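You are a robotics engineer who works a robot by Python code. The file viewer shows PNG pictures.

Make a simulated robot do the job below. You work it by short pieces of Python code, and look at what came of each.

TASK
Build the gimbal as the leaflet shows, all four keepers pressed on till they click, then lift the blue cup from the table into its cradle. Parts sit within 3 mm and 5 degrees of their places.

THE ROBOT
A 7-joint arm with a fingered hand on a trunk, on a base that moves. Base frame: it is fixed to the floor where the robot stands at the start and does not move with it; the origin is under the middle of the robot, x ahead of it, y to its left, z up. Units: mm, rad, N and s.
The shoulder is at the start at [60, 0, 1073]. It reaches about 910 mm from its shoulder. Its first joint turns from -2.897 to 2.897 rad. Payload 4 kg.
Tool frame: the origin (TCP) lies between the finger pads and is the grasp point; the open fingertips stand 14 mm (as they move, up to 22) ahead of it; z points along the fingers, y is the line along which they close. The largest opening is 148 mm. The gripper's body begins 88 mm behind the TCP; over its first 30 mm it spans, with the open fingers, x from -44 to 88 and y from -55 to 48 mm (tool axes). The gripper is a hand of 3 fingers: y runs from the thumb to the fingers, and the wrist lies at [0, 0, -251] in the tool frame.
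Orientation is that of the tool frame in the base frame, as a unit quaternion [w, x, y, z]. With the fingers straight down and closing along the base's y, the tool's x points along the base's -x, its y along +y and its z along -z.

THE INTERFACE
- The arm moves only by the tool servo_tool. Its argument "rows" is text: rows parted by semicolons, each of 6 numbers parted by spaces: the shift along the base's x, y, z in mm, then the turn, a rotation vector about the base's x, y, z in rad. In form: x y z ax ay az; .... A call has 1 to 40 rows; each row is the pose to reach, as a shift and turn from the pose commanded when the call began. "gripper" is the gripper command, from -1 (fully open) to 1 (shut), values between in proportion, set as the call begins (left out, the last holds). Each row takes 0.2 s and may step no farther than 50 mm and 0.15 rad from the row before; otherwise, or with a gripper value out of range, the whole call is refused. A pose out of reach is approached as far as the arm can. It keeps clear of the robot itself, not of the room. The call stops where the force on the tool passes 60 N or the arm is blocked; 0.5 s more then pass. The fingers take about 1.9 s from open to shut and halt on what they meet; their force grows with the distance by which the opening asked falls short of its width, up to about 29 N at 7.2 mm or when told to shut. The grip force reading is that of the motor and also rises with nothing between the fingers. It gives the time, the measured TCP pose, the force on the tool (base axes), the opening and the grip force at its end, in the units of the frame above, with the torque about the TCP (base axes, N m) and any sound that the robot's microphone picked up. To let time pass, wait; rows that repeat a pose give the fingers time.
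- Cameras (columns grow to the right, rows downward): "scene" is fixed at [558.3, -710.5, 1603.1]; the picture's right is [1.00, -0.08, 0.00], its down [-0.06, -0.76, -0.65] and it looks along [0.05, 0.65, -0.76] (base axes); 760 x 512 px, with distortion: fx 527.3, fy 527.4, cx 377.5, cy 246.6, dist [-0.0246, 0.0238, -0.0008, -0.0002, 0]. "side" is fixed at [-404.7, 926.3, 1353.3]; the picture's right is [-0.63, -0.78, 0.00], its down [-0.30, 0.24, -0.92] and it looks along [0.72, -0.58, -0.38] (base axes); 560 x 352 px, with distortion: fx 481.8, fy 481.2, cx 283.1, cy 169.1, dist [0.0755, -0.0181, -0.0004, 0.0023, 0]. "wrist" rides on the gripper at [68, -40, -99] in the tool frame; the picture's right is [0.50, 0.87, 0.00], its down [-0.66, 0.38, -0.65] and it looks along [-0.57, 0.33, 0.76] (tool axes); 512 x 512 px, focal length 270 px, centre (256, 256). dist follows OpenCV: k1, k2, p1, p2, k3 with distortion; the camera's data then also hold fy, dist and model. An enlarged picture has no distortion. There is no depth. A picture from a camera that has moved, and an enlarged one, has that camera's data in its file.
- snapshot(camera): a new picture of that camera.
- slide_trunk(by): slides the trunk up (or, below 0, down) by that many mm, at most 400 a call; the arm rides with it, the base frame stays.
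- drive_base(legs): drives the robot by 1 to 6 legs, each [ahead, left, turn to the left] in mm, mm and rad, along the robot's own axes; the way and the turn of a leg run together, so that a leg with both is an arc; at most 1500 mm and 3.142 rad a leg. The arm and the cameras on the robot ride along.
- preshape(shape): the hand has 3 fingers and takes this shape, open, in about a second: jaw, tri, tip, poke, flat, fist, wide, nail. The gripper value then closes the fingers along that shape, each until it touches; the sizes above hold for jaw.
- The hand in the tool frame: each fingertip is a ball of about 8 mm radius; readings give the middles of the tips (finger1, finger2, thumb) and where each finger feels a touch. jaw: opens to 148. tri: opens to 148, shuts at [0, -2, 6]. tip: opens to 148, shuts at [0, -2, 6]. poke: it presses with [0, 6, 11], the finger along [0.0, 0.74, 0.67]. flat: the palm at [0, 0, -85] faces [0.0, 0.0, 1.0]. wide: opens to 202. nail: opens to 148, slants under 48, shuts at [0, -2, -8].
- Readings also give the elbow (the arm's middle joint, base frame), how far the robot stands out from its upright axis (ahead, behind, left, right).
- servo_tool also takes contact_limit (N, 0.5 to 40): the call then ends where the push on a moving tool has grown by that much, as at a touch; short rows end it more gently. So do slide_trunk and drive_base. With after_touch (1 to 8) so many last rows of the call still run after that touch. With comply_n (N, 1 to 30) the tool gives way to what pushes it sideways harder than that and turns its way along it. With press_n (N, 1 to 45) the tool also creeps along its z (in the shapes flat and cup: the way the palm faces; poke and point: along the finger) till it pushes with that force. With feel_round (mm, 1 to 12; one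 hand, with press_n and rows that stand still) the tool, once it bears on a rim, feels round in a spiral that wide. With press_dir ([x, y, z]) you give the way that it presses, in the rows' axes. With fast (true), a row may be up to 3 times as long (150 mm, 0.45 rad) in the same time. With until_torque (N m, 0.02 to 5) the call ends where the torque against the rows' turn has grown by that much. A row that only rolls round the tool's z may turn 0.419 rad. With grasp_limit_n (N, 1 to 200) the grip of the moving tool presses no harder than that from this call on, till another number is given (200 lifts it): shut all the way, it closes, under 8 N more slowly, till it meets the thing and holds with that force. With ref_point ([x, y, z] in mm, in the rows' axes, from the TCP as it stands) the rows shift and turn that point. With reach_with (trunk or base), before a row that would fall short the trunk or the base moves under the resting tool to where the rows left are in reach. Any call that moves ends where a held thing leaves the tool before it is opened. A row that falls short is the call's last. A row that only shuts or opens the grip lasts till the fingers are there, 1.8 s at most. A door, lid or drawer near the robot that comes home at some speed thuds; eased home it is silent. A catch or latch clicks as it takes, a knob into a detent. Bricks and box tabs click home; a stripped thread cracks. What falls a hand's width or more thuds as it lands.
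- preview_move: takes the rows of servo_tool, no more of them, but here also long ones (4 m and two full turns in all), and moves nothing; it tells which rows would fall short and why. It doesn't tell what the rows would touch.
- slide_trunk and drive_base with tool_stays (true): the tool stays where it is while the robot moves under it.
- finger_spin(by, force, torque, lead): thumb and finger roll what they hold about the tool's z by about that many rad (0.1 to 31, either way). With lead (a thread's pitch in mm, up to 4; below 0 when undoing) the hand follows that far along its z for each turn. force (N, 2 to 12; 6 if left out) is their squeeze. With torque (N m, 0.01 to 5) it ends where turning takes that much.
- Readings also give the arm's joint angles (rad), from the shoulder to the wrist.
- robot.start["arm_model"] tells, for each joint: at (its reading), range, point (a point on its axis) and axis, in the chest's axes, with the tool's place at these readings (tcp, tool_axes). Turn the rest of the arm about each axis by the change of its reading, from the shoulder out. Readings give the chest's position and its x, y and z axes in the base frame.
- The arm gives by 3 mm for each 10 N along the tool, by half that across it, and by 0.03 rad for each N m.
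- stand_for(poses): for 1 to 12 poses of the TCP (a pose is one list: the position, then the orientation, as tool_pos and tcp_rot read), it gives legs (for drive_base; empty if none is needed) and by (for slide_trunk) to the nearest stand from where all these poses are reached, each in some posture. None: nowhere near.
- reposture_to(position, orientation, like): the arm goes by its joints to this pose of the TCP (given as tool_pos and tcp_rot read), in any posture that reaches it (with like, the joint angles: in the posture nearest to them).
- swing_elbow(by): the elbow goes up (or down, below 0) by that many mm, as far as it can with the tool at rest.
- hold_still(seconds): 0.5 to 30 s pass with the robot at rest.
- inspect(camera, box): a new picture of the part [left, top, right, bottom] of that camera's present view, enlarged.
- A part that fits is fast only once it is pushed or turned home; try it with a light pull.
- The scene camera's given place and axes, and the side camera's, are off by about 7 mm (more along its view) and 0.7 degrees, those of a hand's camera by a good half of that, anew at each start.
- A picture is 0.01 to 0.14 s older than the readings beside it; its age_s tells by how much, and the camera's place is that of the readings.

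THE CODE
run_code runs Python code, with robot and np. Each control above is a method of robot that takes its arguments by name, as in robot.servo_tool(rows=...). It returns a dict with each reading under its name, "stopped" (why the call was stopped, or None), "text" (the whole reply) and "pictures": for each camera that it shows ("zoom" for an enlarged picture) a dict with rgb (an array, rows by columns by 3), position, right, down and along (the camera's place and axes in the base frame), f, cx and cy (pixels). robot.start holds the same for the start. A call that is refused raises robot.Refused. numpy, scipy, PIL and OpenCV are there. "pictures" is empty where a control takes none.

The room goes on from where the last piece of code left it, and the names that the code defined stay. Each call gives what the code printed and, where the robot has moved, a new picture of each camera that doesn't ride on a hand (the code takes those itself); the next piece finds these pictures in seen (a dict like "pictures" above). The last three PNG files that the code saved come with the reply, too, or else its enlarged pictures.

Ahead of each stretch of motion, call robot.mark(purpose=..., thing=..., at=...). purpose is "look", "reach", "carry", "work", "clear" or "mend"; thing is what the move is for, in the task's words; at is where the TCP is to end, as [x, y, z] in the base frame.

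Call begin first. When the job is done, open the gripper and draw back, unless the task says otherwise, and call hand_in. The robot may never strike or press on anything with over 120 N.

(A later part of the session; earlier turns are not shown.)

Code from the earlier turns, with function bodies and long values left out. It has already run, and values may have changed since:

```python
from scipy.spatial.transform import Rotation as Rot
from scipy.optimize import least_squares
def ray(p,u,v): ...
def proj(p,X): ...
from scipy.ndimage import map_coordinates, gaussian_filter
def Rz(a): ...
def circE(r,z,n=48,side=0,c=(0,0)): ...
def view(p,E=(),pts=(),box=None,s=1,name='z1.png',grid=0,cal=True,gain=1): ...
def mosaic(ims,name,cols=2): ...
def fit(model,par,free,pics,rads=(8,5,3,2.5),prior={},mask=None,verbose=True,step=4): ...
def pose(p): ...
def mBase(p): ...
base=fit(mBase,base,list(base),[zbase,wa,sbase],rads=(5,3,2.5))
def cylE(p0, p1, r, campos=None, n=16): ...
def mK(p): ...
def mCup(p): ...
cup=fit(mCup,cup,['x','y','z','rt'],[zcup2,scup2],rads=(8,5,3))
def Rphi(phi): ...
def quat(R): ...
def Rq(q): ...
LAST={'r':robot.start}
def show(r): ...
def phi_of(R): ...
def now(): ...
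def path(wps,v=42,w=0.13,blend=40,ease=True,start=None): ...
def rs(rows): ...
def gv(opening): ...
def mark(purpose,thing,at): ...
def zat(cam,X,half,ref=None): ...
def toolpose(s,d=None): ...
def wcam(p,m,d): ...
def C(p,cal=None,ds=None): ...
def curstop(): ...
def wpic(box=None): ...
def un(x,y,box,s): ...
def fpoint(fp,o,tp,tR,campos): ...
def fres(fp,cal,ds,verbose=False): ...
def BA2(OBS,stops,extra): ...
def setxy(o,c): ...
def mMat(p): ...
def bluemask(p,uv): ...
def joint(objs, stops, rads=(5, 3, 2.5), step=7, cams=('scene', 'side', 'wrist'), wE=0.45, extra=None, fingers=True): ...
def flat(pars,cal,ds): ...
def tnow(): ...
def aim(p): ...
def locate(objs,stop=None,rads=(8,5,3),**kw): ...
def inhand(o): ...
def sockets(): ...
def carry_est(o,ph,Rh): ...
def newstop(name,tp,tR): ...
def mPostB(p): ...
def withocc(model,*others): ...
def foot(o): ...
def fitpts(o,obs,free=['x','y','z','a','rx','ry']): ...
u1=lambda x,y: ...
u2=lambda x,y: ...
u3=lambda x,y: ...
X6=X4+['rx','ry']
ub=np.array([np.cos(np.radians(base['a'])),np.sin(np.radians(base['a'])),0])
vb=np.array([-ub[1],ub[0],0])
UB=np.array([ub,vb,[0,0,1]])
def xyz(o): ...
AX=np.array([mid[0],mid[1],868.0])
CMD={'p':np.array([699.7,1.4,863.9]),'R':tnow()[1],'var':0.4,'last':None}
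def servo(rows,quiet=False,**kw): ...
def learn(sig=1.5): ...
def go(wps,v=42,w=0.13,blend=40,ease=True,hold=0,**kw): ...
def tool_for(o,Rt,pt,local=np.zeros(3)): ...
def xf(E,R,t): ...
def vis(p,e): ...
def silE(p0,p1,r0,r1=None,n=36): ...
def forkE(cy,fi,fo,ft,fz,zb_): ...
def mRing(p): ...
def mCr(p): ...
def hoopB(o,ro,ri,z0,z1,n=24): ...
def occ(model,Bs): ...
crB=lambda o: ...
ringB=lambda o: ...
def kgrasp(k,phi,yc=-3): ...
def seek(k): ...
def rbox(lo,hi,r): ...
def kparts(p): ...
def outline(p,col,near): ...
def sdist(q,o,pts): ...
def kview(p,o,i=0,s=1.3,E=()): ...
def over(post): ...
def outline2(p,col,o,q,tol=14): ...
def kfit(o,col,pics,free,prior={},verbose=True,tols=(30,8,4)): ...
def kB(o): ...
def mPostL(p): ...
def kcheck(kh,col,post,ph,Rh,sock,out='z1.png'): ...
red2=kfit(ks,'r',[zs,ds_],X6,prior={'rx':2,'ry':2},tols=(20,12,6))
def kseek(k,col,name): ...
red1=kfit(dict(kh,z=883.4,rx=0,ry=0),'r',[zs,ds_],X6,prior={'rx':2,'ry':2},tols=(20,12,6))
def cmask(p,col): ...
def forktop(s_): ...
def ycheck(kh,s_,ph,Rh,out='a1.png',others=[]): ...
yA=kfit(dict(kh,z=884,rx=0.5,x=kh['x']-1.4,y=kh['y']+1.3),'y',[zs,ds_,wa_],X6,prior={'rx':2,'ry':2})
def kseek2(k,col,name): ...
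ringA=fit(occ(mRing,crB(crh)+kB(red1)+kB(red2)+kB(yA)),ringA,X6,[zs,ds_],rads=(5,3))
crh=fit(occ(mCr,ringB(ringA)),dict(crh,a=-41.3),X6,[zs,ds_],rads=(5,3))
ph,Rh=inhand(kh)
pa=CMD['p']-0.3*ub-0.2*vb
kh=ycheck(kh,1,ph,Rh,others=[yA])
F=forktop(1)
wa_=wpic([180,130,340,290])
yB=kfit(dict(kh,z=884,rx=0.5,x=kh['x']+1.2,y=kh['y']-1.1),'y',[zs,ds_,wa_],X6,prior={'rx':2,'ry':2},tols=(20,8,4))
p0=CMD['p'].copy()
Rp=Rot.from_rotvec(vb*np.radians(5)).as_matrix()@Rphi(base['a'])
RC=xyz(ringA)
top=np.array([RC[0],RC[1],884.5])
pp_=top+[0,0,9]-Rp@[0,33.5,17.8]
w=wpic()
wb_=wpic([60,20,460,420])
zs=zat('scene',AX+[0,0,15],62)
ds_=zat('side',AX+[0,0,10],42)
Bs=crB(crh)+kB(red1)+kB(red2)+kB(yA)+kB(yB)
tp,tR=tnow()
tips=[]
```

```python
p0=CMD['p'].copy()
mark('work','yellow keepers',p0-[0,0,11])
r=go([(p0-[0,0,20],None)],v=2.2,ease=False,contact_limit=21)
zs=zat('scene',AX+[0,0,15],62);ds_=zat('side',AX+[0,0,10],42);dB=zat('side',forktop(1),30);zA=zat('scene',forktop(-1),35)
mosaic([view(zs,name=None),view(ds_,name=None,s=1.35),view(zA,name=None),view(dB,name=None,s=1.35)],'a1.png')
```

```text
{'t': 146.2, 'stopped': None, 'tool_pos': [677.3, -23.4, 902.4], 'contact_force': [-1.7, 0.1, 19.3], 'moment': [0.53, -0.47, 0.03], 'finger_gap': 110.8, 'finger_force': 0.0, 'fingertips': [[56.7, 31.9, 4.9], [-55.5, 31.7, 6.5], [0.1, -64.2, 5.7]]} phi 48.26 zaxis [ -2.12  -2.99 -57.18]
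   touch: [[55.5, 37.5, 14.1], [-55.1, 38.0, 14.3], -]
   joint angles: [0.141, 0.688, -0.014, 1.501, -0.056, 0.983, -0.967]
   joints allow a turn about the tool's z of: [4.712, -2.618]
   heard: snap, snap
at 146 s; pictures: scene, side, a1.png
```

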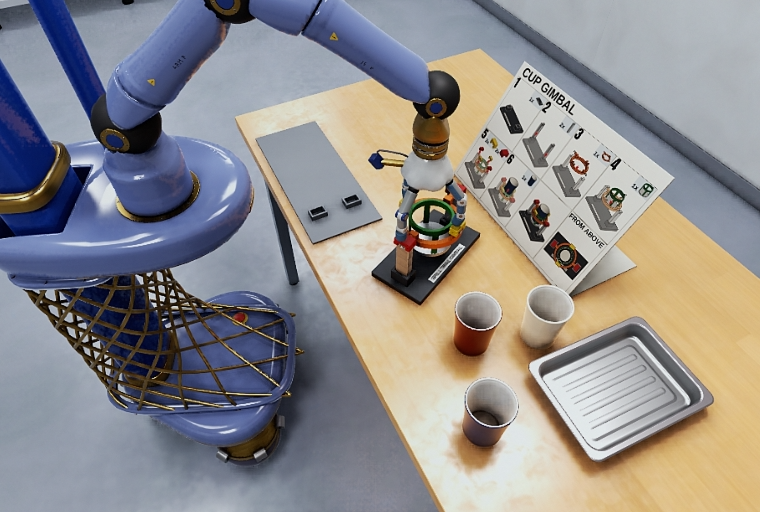

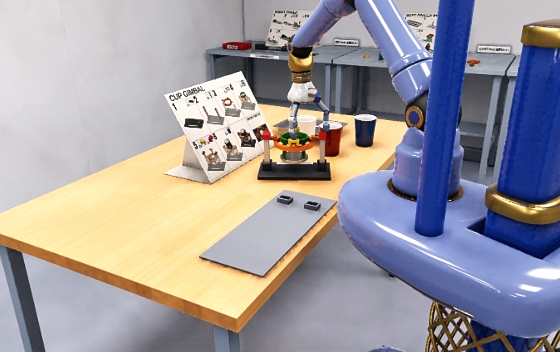

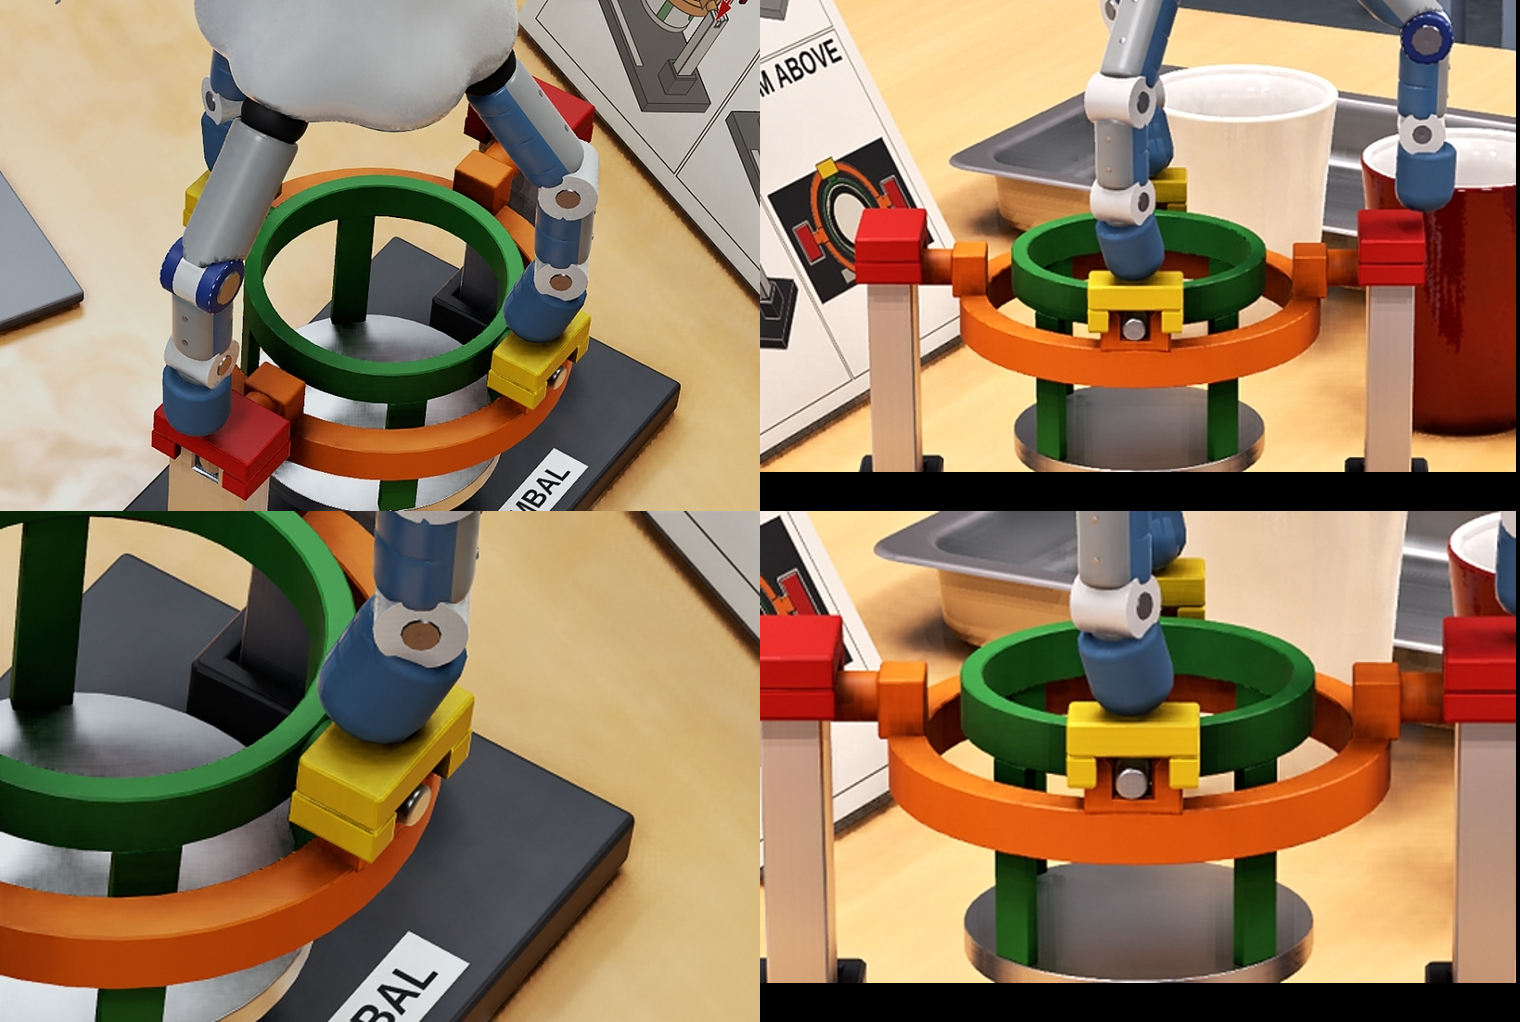

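```python
p0=CMD['p'].copy()
mark('clear','yellow keepers',p0+[0,0,70])
r=go([(p0+[0,0,22],None),(p0+[0,0,75],base['a'])],v=16,blend=10)
zs=zat('scene',AX+[0,0,0],70);ds_=zat('side',AX+[0,0,-10],48)
Bs=crB(crh)+kB(red1)+kB(red2)+kB(yA)+kB(yB)
ringA=fit(occ(mRing,Bs),ringA,X6,[zs,ds_],rads=(5,3));crh=fit(occ(mCr,ringB(ringA)),dict(crh,a=-41.3),['x','y','z','rx','ry'],[zs,ds_],rads=(5,3))
out={}
for n,o,col in(('red1',red1,'r'),('red2',red2,'r'),('yA',dict(yA,z=883,rx=0),'y'),('yB',dict(yB,z=883,rx=0),'y')):
    ps=[zat('scene',xyz(o),35),zat('side',xyz(o),28)];out[n]=kfit(o,col,ps,X6,prior={'rx':1,'ry':1},tols=(20,10,6))
red1,red2,yA,yB=out.values()
def mCup2(p):
    R,t=pose(p);E=circE(p['rt'],0);zz=[-5,-25,-45,-65,-92]
    for i in range(4): E+=silE([0,0,zz[i]],[0,0,zz[i+1]],p['r%d'%i],p['r%d'%(i+1)],n=72)
    E+=circE(p['rb'],-p['h'],side=1)
    return xf(E,R,t),[]
cup.update(r0=40,r1=37.8,r2=35.7,r3=34,r4=33,rb=31,h=100,rx=0,ry=0)
zcup3=zat('scene',xyz(cup)-[0,0,45],65);scup3=zat('side',xyz(cup)-[0,0,45],35)
cup=fit(mCup2,cup,['x','y','z','r0','r1','r2','r3','r4','h'],[zcup3,scup3],rads=(6,4,3))
E=mCup2(cup)[0]
mosaic([view(zs,name=None),view(ds_,name=None,s=1.35),view(zcup3,E,name=None),view(scup3,E,name=None,s=1.35)],'a1.png')
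```

```text
{'t': 148.1, 'stopped': None, 'tool_pos': [678.2, -23.1, 968.5], 'contact_force': [-0.2, -0.5, 0.2], 'moment': [0.01, 0.0, -0.01], 'finger_gap': 113.0, 'finger_force': 0.1, 'fingertips': [[55.1, 32.9, 6.3], [-55.5, 31.7, 6.5], [0.1, -64.2, 5.7]]} phi 48.42 zaxis [ -0.23  -0.28 -57.3 ]
   joint angles: [0.185, 0.581, 0.012, 1.463, -0.012, 1.103, -1.018]
   joints allow a turn about the tool's z of: [4.712, -2.618]
{'x': 699.85, 'y': -0.13, 'z': 868.01, 'a': 48.52, 'rx': 0.53, 'ry': -0.28} n [430, 268] med 0.36
{'x': 700.4, 'y': -0.08, 'z': 868.09, 'rx': 0.14, 'ry': 0.63} n [447, 231] med 0.25
{'x': 640.88, 'y': -66.18, 'z': 883.74, 'a': -42.68, 'rx': 2.48, 'ry': -1.78} [224, 107] med 0.67
{'x': 756.91, 'y': 65.66, 'z': 883.73, 'a': -41.97, 'rx': 0.96, 'ry': -1.16} [136, 134] med 0.5
{'x': 743.75, 'y': -38.94, 'z': 883.07, 'a': 48.15, 'rx': -1.68, 'ry': -1.94} [225, 124] med 0.77
{'x': 655.31, 'y': 39.26, 'z': 884.4, 'a': 47.0, 'rx': -3.64, 'ry': 0.02} [81, 173] med 0.52
{'x': 744.96, 'y': -377.62, 'z': 850.64, 'r0': 39.88, 'r1': 37.47, 'r2': 35.99, 'r3': 34.33, 'r4': 33.2, 'h': 104.02} n [290, 155] med 0.44
at 148 s; pictures: scene, side, a1.png
```

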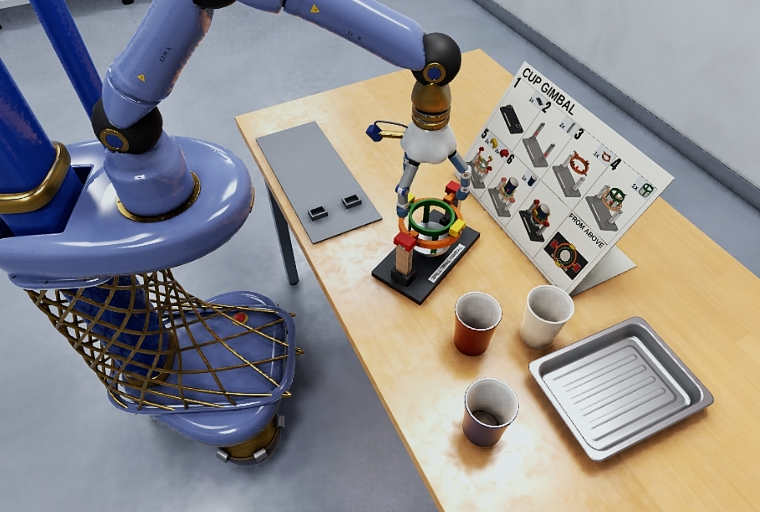

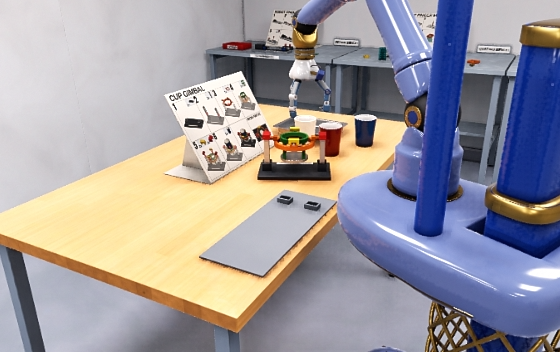

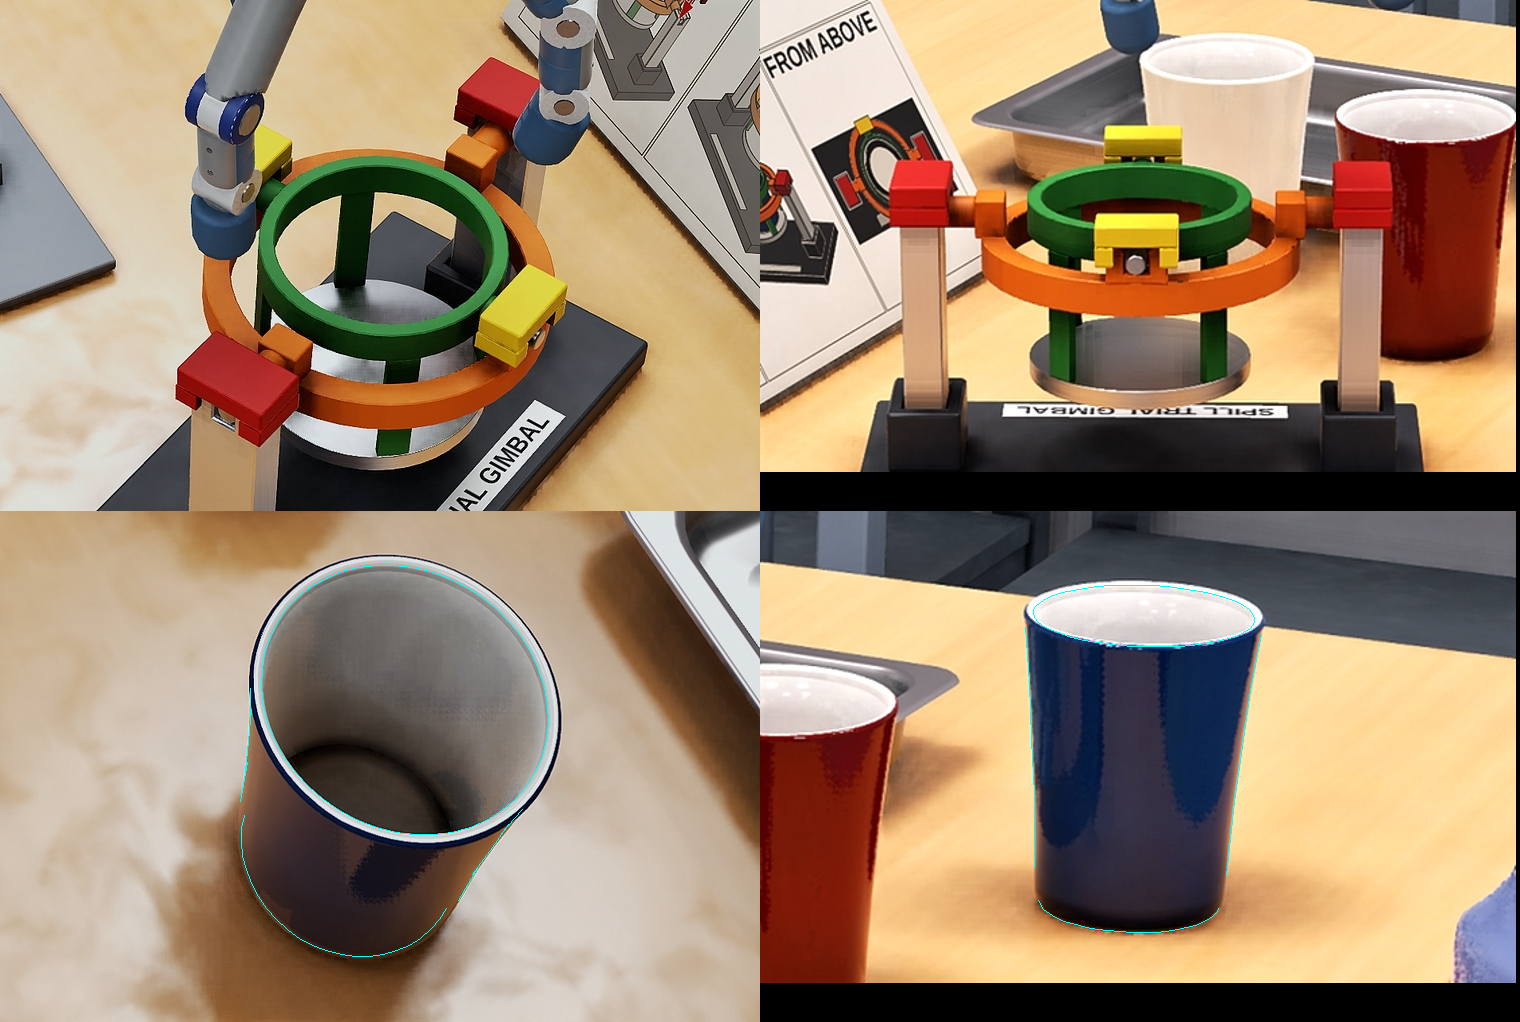

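```python
gc=np.array([cup['x'],cup['y'],849.0])
mark('reach','blue cup',gc)
b0=np.array(LAST['r']['tool_pos'])
r=robot.drive_base(legs=[[64,-159,0]]);LAST['r']=r;show(r);print(r['robot x, y, heading'])
assert not r['stopped']
CMD['p']=now()[0]+[0,-.3,.5];CMD['R']=now()[1];CMD['var']=1.5
r=go([(gc+[0,20,85],base['a']),(gc+[0,0,28],base['a'])],v=40,blend=50)
w=wpic();wa_=zat('wrist',xyz(cup)-[0,0,25],130,w)
def mRim(p):
    R,t=pose(p);E=circE(p['rt'],0)+circE(40.7,-1.5);zz=[-5,-25,-45,-65,-92]
    for i in range(4): E+=silE([0,0,zz[i]],[0,0,zz[i+1]],p['r%d'%i],p['r%d'%(i+1)],n=72)
    return xf(E,R,t),[]
c2=fit(mRim,cup,['x','y','z'],[wa_],rads=(12,8,5,3));print(inhand(c2)[0],tnow()[0]-CMD['p'])
mosaic([view(w,name=None),view(wa_,mRim(c2)[0],name=None)],'a1.png')
```

```text
{'t': 149.8, 'stopped': None, 'tool_pos': [743.6, -183.8, 968.5], 'contact_force': [-0.4, -0.7, -0.3], 'moment': [0.05, -0.01, 0.02], 'finger_gap': 113.0, 'finger_force': 0.0, 'fingertips': [[55.1, 32.9, 6.3], [-55.5, 31.7, 6.5], [0.1, -64.2, 5.7]]} phi 48.63 zaxis [ -0.07   0.15 -57.3 ]
   joint angles: [0.188, 0.581, 0.016, 1.464, -0.007, 1.1, -1.021]
[172.1, -91.5, -0.003]
{'t': 151.8, 'stopped': None, 'tool_pos': [743.9, -375.5, 877.5], 'contact_force': [0.6, 0.2, 0.3], 'moment': [0.0, 0.0, 0.01], 'finger_gap': 113.0, 'finger_force': 0.1, 'fingertips': [[55.1, 32.9, 6.3], [-55.5, 31.7, 6.5], [0.1, -64.2, 5.7]]} phi 48.63 zaxis [ -0.17   0.19 -57.3 ]
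   joint angles: [0.504, 0.901, -0.003, 1.18, 0.003, 1.066, -1.358]
   joints allow a turn about the tool's z of: [4.887, -2.094]
{'x': 745.44, 'y': -376.95, 'z': 855.45} n [271] med 0.84
[-2.21 -0.08 22.04] [-1.06  2.12  0.5 ]
at 152 s; pictures: scene, side, a1.png
```

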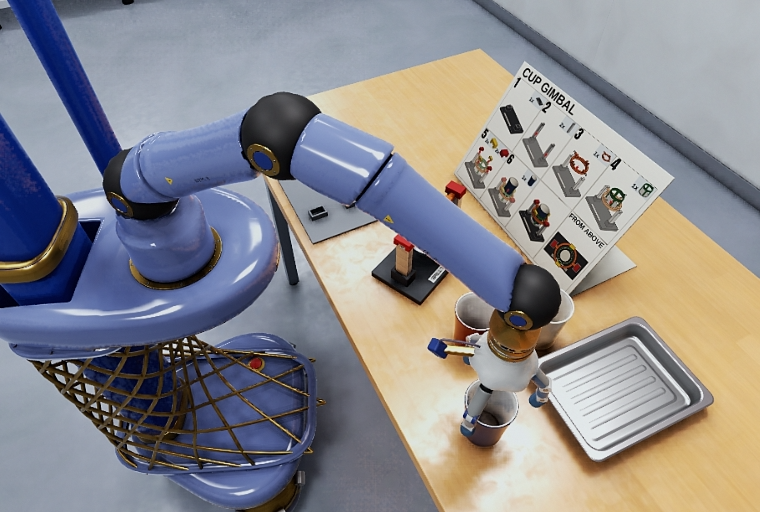

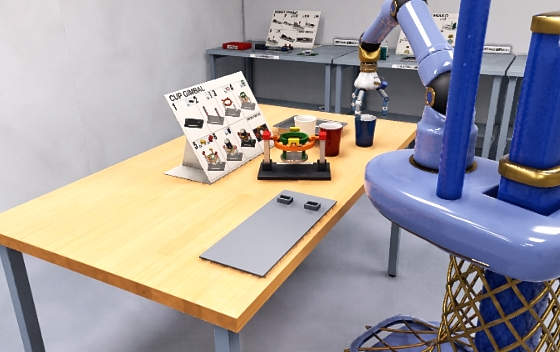

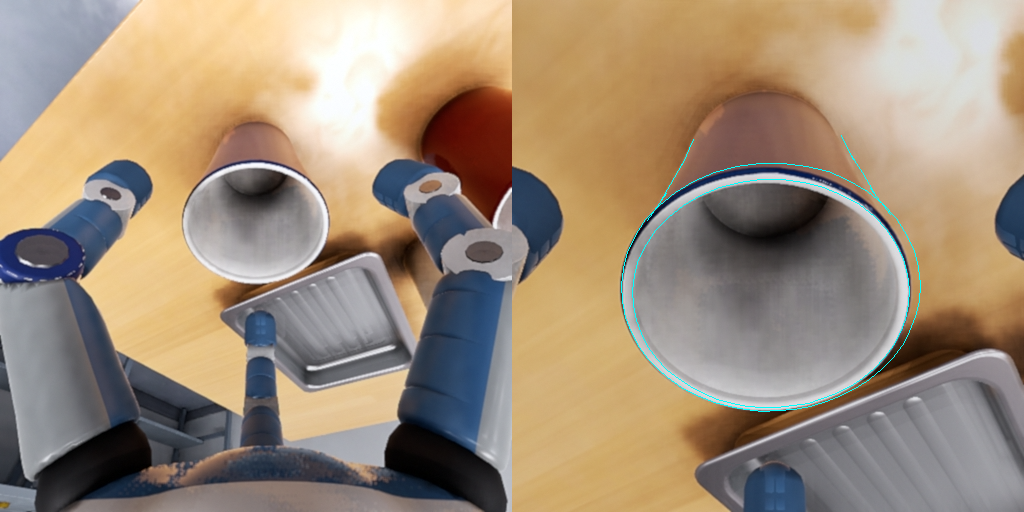

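```python
def rimfit(o,p,free=('x','y','z')):
    # outer edge of the white lip, found by colour
    a=np.asarray(p['rgb']).astype(int);m=((a.max(2)-a.min(2)<22)&(a.mean(2)>25)).astype(np.uint8)
    q=C(p);R,t=pose(o);ang=np.linspace(0,2*np.pi,120,endpoint=False);pts=[]
    for th in ang:
        rr=np.arange(33,46,.1);X=t+(np.stack([np.cos(th)*rr,np.sin(th)*rr,0*rr],1))@R.T;uv=proj(q,X)
        if uv.min()<2 or uv.max()>509: continue
        g=map_coordinates(a[...,2].astype(float),[uv[:,1],uv[:,0]],order=1);dg=gaussian_filter(g,1.5,order=1);j=np.argmin(dg)
        if g[max(j-8,0)]>170 and dg[j]<-4: pts.append(uv[j])
    pts=np.array(pts)
    def res(x):
        pp=dict(o);pp.update(zip(free,x));R,t=pose(pp);out=[]
        for u,v in pts:
            oo,d=ray(q,u,v);X=oo+d*((t-oo)@R[:,2])/(d@R[:,2]);out.append(np.linalg.norm(X-t)-39.8)
        return out
    s=least_squares(res,[o[k] for k in free],loss='cauchy',f_scale=.3);o=dict(o);o.update(zip(free,map(float,s.x)));print({k:round(o[k],2) for k in free},len(pts),np.median(np.abs(s.fun)));return o
c2=rimfit(cup,wa_);c3=rimfit(cup,wa_,('x','y'));print(inhand(c2)[0],inhand(c3)[0])
gc=np.array([(c3['x']+cup['x'])/2,(c3['y']+cup['y'])/2,849.0]);print(gc)
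mark('reach','blue cup',gc)
r=go([(gc,base['a'])],v=14)
r=servo(np.zeros((4,6)),gripper=1,grasp_limit_n=14)
if r['finger_force']<10: r=servo(np.zeros((3,6)))
w=wpic();wa_=wpic([140,100,380,340]);ch=rimfit(dict(cup,x=gc[0],y=gc[1]),wa_);print(inhand(ch)[0])
mosaic([view(w,name=None),view(wa_,mRim(ch)[0],name=None),view(zat('side',xyz(cup)-[0,0,35],35),name=None,s=1.2)],'a1.png',3)
```

```text
{'x': 747.26, 'y': -378.78, 'z': 852.21} 112 0.0771967058346128
{'x': 748.76, 'y': -378.62} 112 0.4087723171615991
[-4.8  -0.25 25.26] [-5.83  0.86 26.84]
[ 746.86 -378.12  849.  ]
{'t': 153.2, 'stopped': None, 'tool_pos': [745.1, -376.7, 848.3], 'contact_force': [-0.1, 0.2, -0.5], 'moment': [-0.04, 0.0, 0.01], 'finger_gap': 113.0, 'finger_force': 0.0, 'fingertips': [[55.1, 32.9, 6.3], [-55.5, 31.7, 6.5], [0.1, -64.2, 5.7]]} phi 48.63 zaxis [ -0.07   0.15 -57.3 ]
   joint angles: [0.506, 0.949, -0.002, 1.176, 0.002, 1.019, -1.358]
   joints allow a turn about the tool's z of: [4.887, -2.094]
{'t': 156.4, 'stopped': None, 'tool_pos': [745.9, -378.1, 848.8], 'contact_force': [-0.6, -0.2, -0.1], 'moment': [-0.01, -0.01, 0.03], 'finger_gap': 73.7, 'finger_force': 13.7, 'fingertips': [[37.2, 22.2, 6.2], [-38.9, 22.7, 6.4], [0.5, -45.9, 5.8]]} phi 48.63 zaxis [ -0.07   0.15 -57.3 ]
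   mean force: [0.21, 0.03, -0.08]
   touch: [[33.6, 19.0, 4.5], [-36.1, 19.8, 4.8], [-0.4, -40.5, 4.9]]
   joint angles: [0.508, 0.953, -0.002, 1.171, 0.002, 1.021, -1.36]
   joints allow a turn about the tool's z of: [4.887, -2.094]
{'x': 746.78, 'y': -379.85, 'z': 852.45} 109 0.09116472755848548
[-1.81 -0.73 -3.66]
at 156 s; pictures: scene, side
```

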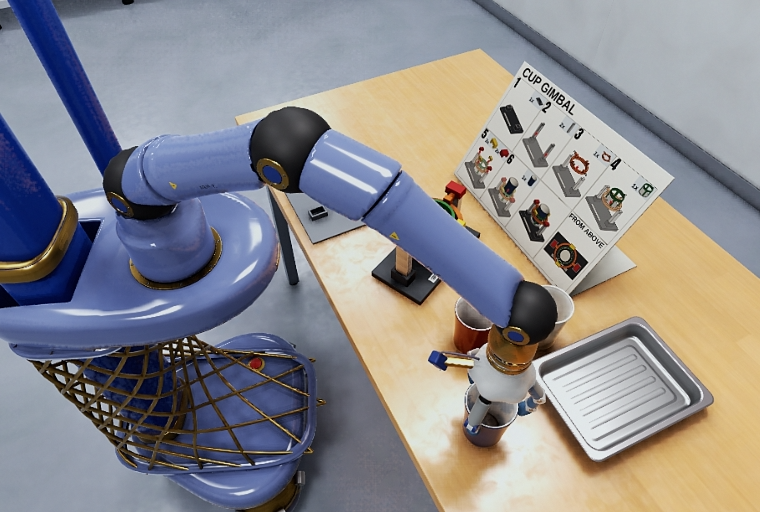

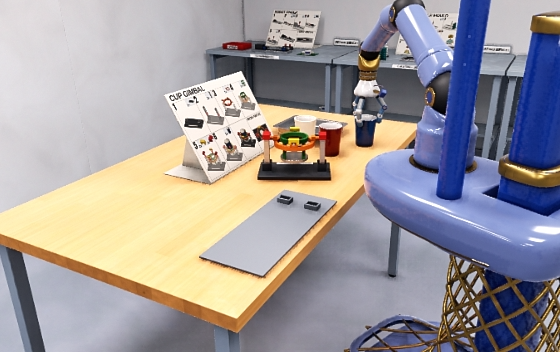

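```python
ph=np.array([-1.5,-.6,-2.5]);CC=xyz(crh)
CMD['p']=0.5*CMD['p']+0.5*(now()[0]+[-.5,-.3,0])
pa=np.array([CC[0],CC[1],886+100.5])-Rphi(base['a'])@[ph[0],ph[1],0]
mark('carry','blue cup',[pa[0],pa[1],908])
p0=CMD['p']
r=go([(p0+[0,0,168],None),(pa+[0,0,30],base['a']),(pa,base['a'])],v=32,blend=55)
def ccheck(ch):
    w=wpic();wa_=wpic([140,100,380,340]);wb_=wpic([80,10,440,370])
    zs=zat('scene',AX+[0,0,30],85);ds_=zat('side',AX+[0,0,30],62)
    tp,tR=tnow();ch=dict(ch,x=(tp+tR@ph)[0],y=(tp+tR@ph)[1],z=(tp+tR@ph)[2])
    Rc_,tc=pose(ch);cB=[(Rc_@Rz(a),tc,[-37,-15,-102],[37,15,0]) for a in np.radians([0,45,90,135])]
    Bs=cB+kB(red1)+kB(red2)+kB(yA)+kB(yB)
    locate([(occ(mBase,Bs+ringB(ringA)+crB(crh)),base,[],[wb_]),(occ(mRing,Bs+crB(crh)),ringA,['rx'],[wb_,zs,ds_]),(occ(mCr,Bs+ringB(ringA)),crh,['rx','ry'],[wb_,zs,ds_])],rads=(10,6,4,2.5))
    tp,tR=tnow();print('true - commanded',tp-CMD['p'])
    ch=dict(ch,x=(tp+tR@ph)[0],y=(tp+tR@ph)[1],z=(tp+tR@ph)[2])
    c2=rimfit(ch,wa_);print('rim in hand',inhand(c2)[0])
    c3=fit(occ(mCup2,crB(crh)+ringB(ringA)+Bs[4:]),ch,['x','y','z','rx','ry'],[zs,ds_],rads=(8,5,3),prior={'rx':.2,'ry':.2})
    R3,t3=pose(c3);print('rim by wrist',xyz(c2)-CC,'rim by fixed',t3-CC,'foot',t3+R3@[0,0,-102]-CC)
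    E=mCup2(c3)[0]
    mosaic([view(wb_,mRim(c2)[0]+mCr(crh)[0],name=None),view(zs,E,name=None),view(ds_,E,name=None,s=1.35)],'a2.png')
    return c3
ch=ccheck(dict(cup,h=103))
```

```text
{'t': 160.6, 'stopped': None, 'tool_pos': [700.6, 3.5, 986.7], 'contact_force': [-1.0, 0.3, -2.1], 'moment': [0.0, 0.0, 0.0], 'finger_gap': 73.5, 'finger_force': 14.7, 'fingertips': [[37.8, 20.8, 6.0], [-40.0, 23.5, 5.8], [0.5, -45.9, 5.8]]} phi 48.63 zaxis [ -0.21   0.08 -57.3 ]
   touch: [[34.2, 18.9, 5.0], [-33.7, 20.8, 4.3], [0.0, -40.6, 5.5]]
   joint angles: [-0.096, 0.449, 0.136, 1.628, -0.065, 1.073, -0.6]
   joints allow a turn about the tool's z of: [4.363, -3.142]
mBase {} wr:149/0.42
mRing {'rx': 0.65} wr:114/0.23 sc:125/0.14 si:120/0.27
mCr {'rx': 0.14, 'ry': 0.6} wr:75/0.26 sc:101/0.12 si:112/0.28
t160.6 [-0.36 -0.29 -0.29] [-0.1  -0.04 -0.05]
true - commanded [ 0.57  1.85 -0.09]
{'x': 700.96, 'y': 1.5, 'z': 990.13} 109 0.09316659107258118
rim in hand [-1.67 -0.82 -3.73]
{'x': 700.64, 'y': 0.68, 'z': 989.63, 'rx': 0.36, 'ry': 0.09} n [172, 100] med 0.57
rim by wrist [  0.56   1.58 122.04] rim by fixed [  0.25   0.77 121.53] foot [ 0.08  1.41 19.53]
at 161 s; pictures: scene, side, a2.png
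```

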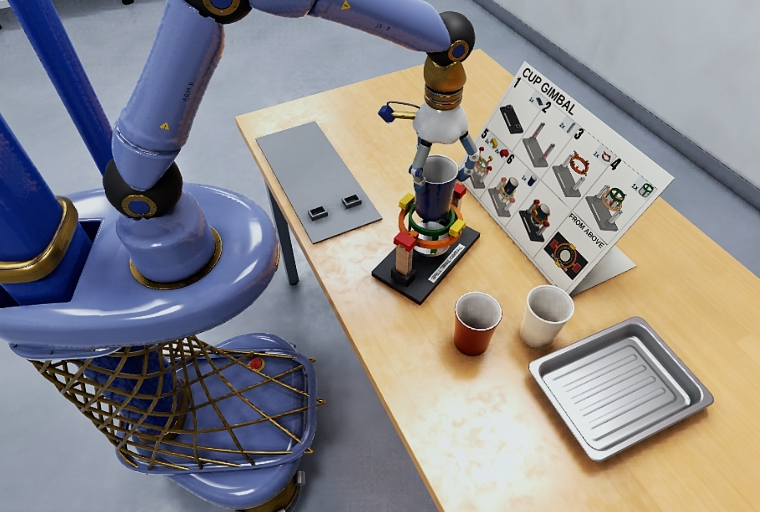

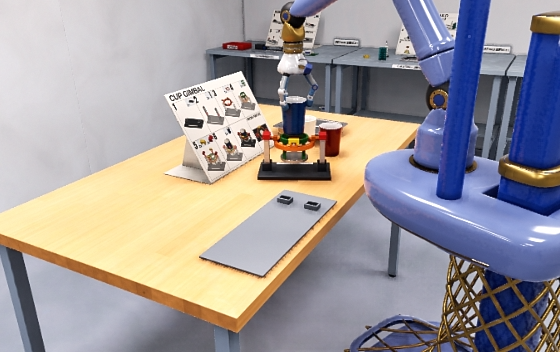

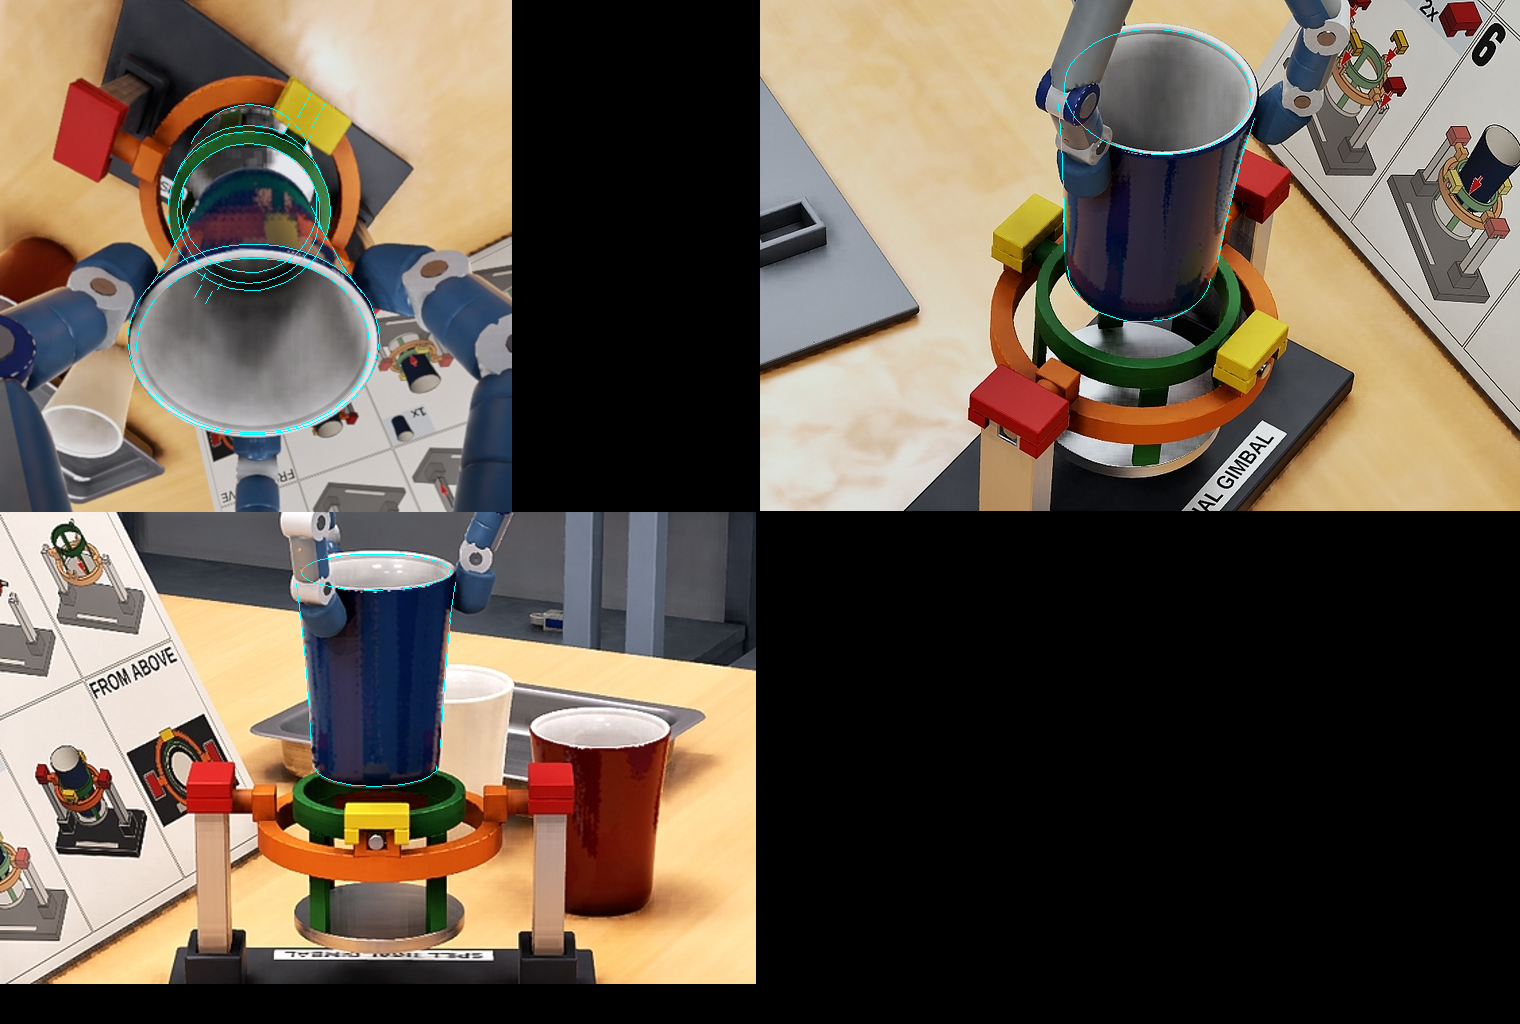

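```python
ph=np.array([-1.6,-.8,-3.4])
p0=CMD['p']+[-.2,-.2,0]
mark('carry','blue cup',p0-[0,0,80])
r=go([(p0-[0,0,73],None)],v=12)
ch=ccheck(ch)
```

```text
{'t': 162.6, 'stopped': None, 'tool_pos': [699.6, 3.0, 912.9], 'contact_force': [0.5, 0.7, -1.8], 'moment': [-0.01, -0.01, 0.0], 'finger_gap': 73.5, 'finger_force': 14.6, 'fingertips': [[37.4, 21.1, 5.6], [-38.5, 21.6, 5.7], [0.5, -45.9, 5.8]]} phi 48.63 zaxis [ -0.07   0.15 -57.3 ]
   touch: [[32.3, 18.4, 5.2], [-34.8, 19.4, 5.1], [0.2, -40.2, 5.0]]
   joint angles: [-0.101, 0.545, 0.127, 1.724, -0.082, 0.881, -0.588]
   joints allow a turn about the tool's z of: [4.363, -3.142]
mBase {} wr:164/0.53
mRing {'rx': 0.21} wr:130/0.17 sc:124/0.12 si:124/0.30
mCr {'rx': 0.19, 'ry': 0.29} wr:81/0.13 sc:88/0.14 si:85/0.32
t162.6 [-1.3  -0.39 -0.16] [-0.08  0.04 -0.08]
true - commanded [-1.17  1.45 -0.76]
{'x': 698.95, 'y': 0.76, 'z': 916.61} 107 0.11082606668077233
rim in hand [-1.7  -0.96 -3.88]
{'x': 698.73, 'y': 0.25, 'z': 916.15, 'rx': 1.09, 'ry': -0.17} n [106, 75] med 0.52
rim by wrist [-1.45  0.84 48.52] rim by fixed [-1.67  0.33 48.06] foot [ -1.36   2.27 -53.92]
at 163 s; pictures: scene, side, a2.png
```

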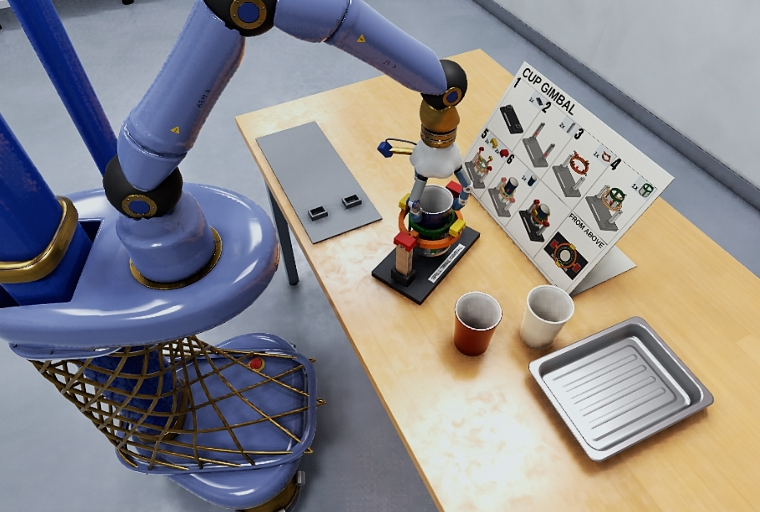

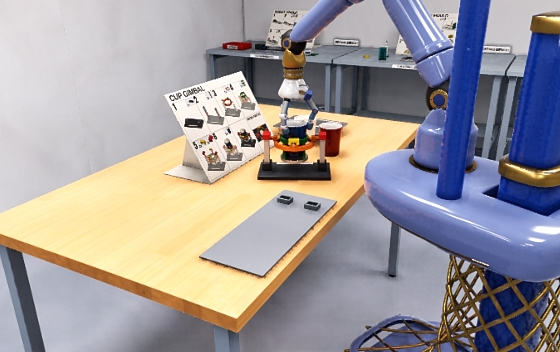

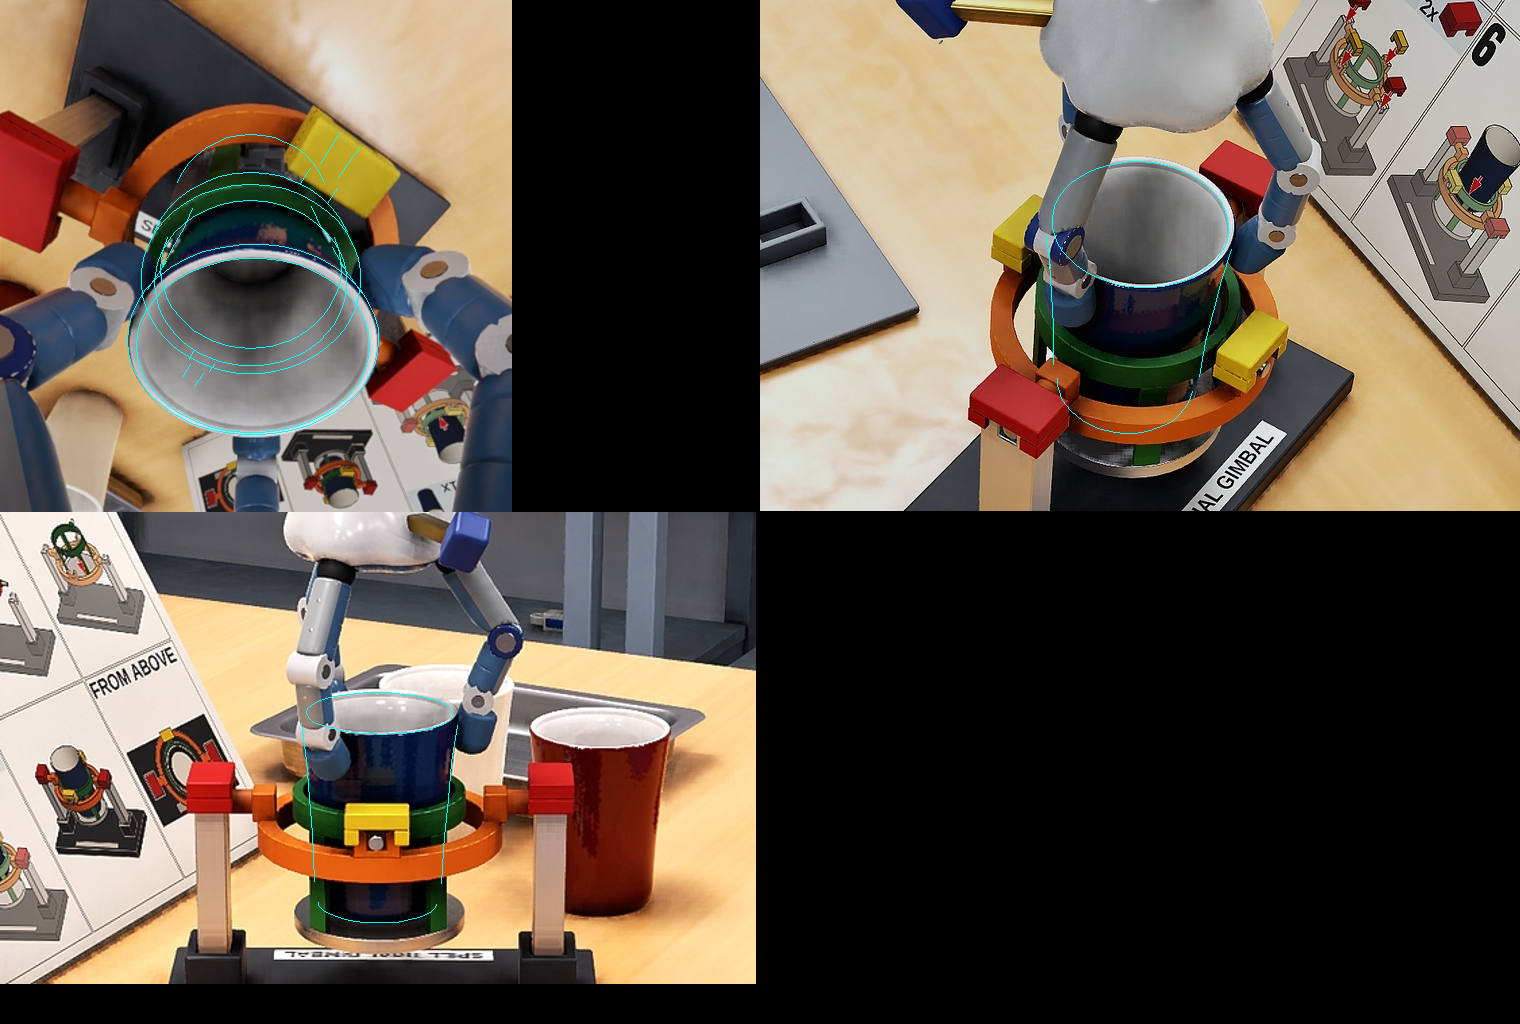

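```python
p0=CMD['p']+np.array([1.0,-0.9,0])
print(CMD['p'])
mark('carry','blue cup',p0-[0,0,7])
r=go([(p0-[0,0,2],None),(p0-[0,0,10],None)],v=2,blend=.5,ease=False,contact_limit=2)
print(r['text'] if isinstance(r,dict) else r)
ch=ccheck(ch)
```

```text
[699.47   1.16 913.5 ]
{'t': 164.0, 'stopped': "stopped in row 4: the force on the tool changed by as much as was asked; the commanded pose now lies on the row's line, as far along as the tool got", 'tool_pos': [700.3, 2.1, 908.8], 'contact_force': [-0.8, -0.2, -1.4], 'moment': [0.03, 0.03, 0.02], 'finger_gap': 73.5, 'finger_force': 14.0, 'fingertips': [[37.4, 21.1, 5.6], [-38.5, 21.6, 5.7], [0.5, -45.9, 5.8]]} phi 48.63 zaxis [ -0.07   0.15 -57.3 ]
   touch: [[33.0, 17.4, 4.8], [-35.1, 20.2, 4.9], [-0.1, -40.4, 5.1]]
   joint angles: [-0.098, 0.555, 0.126, 1.721, -0.084, 0.874, -0.592]
   joints allow a turn about the tool's z of: [4.363, -3.142]
   stopped in row 4: the force on the tool changed by as much as was asked; the commanded pose now lies on the row's line, as far along as the tool got
t: 164.0
tool_pos: [700.3, 2.1, 908.8]
tcp_rot: [-0.001, 0.353, 0.935, 0.001]
contact_force: [-0.8, -0.2, -1.4]
moment: [0.03, 0.03, 0.02]
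finger_gap: 73.5
finger_force: 14.0
shape: jaw
fingertips: [[37.4, 21.1, 5.6], [-38.5, 21.6, 5.7], [0.5, -45.9, 5.8]]
touch: [[33.0, 17.4, 4.8], [-35.1, 20.2, 4.9], [-0.1, -40.4, 5.1]]
joint angles: [-0.098, 0.555, 0.126, 1.721, -0.084, 0.874, -0.592]
elbow: [440.0, -66.3, 1340.0]
joints allow a turn about the tool's z of: [4.363, -3.142]
trunk travel left (down, up): [-508.0, 82.0]
robot x, y, heading: [171.9, -91.0, -0.003]
stands out: [606.0, 310.0, 328.0, 292.0]
chest position: [172.1, -88.1, 1073.8]
chest axes: [[1.0, -0.003, -0.0002], [0.003, 1.0, -0.0001], [0.0002, 0.0001, 1.0]]
stopped in row 4: the force on the tool changed by as much as was asked; the commanded pose now lies on the row's line, as far along as the tool got
mBase {} wr:155/0.48
mRing {'rx': 0.11} wr:128/0.15 sc:123/0.14 si:124/0.31
mCr {'rx': 0.26, 'ry': 0.14} wr:90/0.16 sc:87/0.15 si:85/0.31
t164.0 [-0.3  -1.4   0.11] [-0.09  0.04 -0.07]
true - commanded [-0.3  -1.   -0.39]
{'x': 700.73, 'y': -1.51, 'z': 912.88} 112 0.13999312396515506
rim in hand [-2.   -1.18 -3.97]
{'x': 701.11, 'y': -1.99, 'z': 912.13, 'rx': 1.04, 'ry': -0.11} n [89, 72] med 0.61
rim by wrist [ 0.33 -1.43 44.78] rim by fixed [ 0.71 -1.9  44.03] foot [  0.91  -0.05 -57.95]
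at 164 s; pictures: scene, side, a2.png
```

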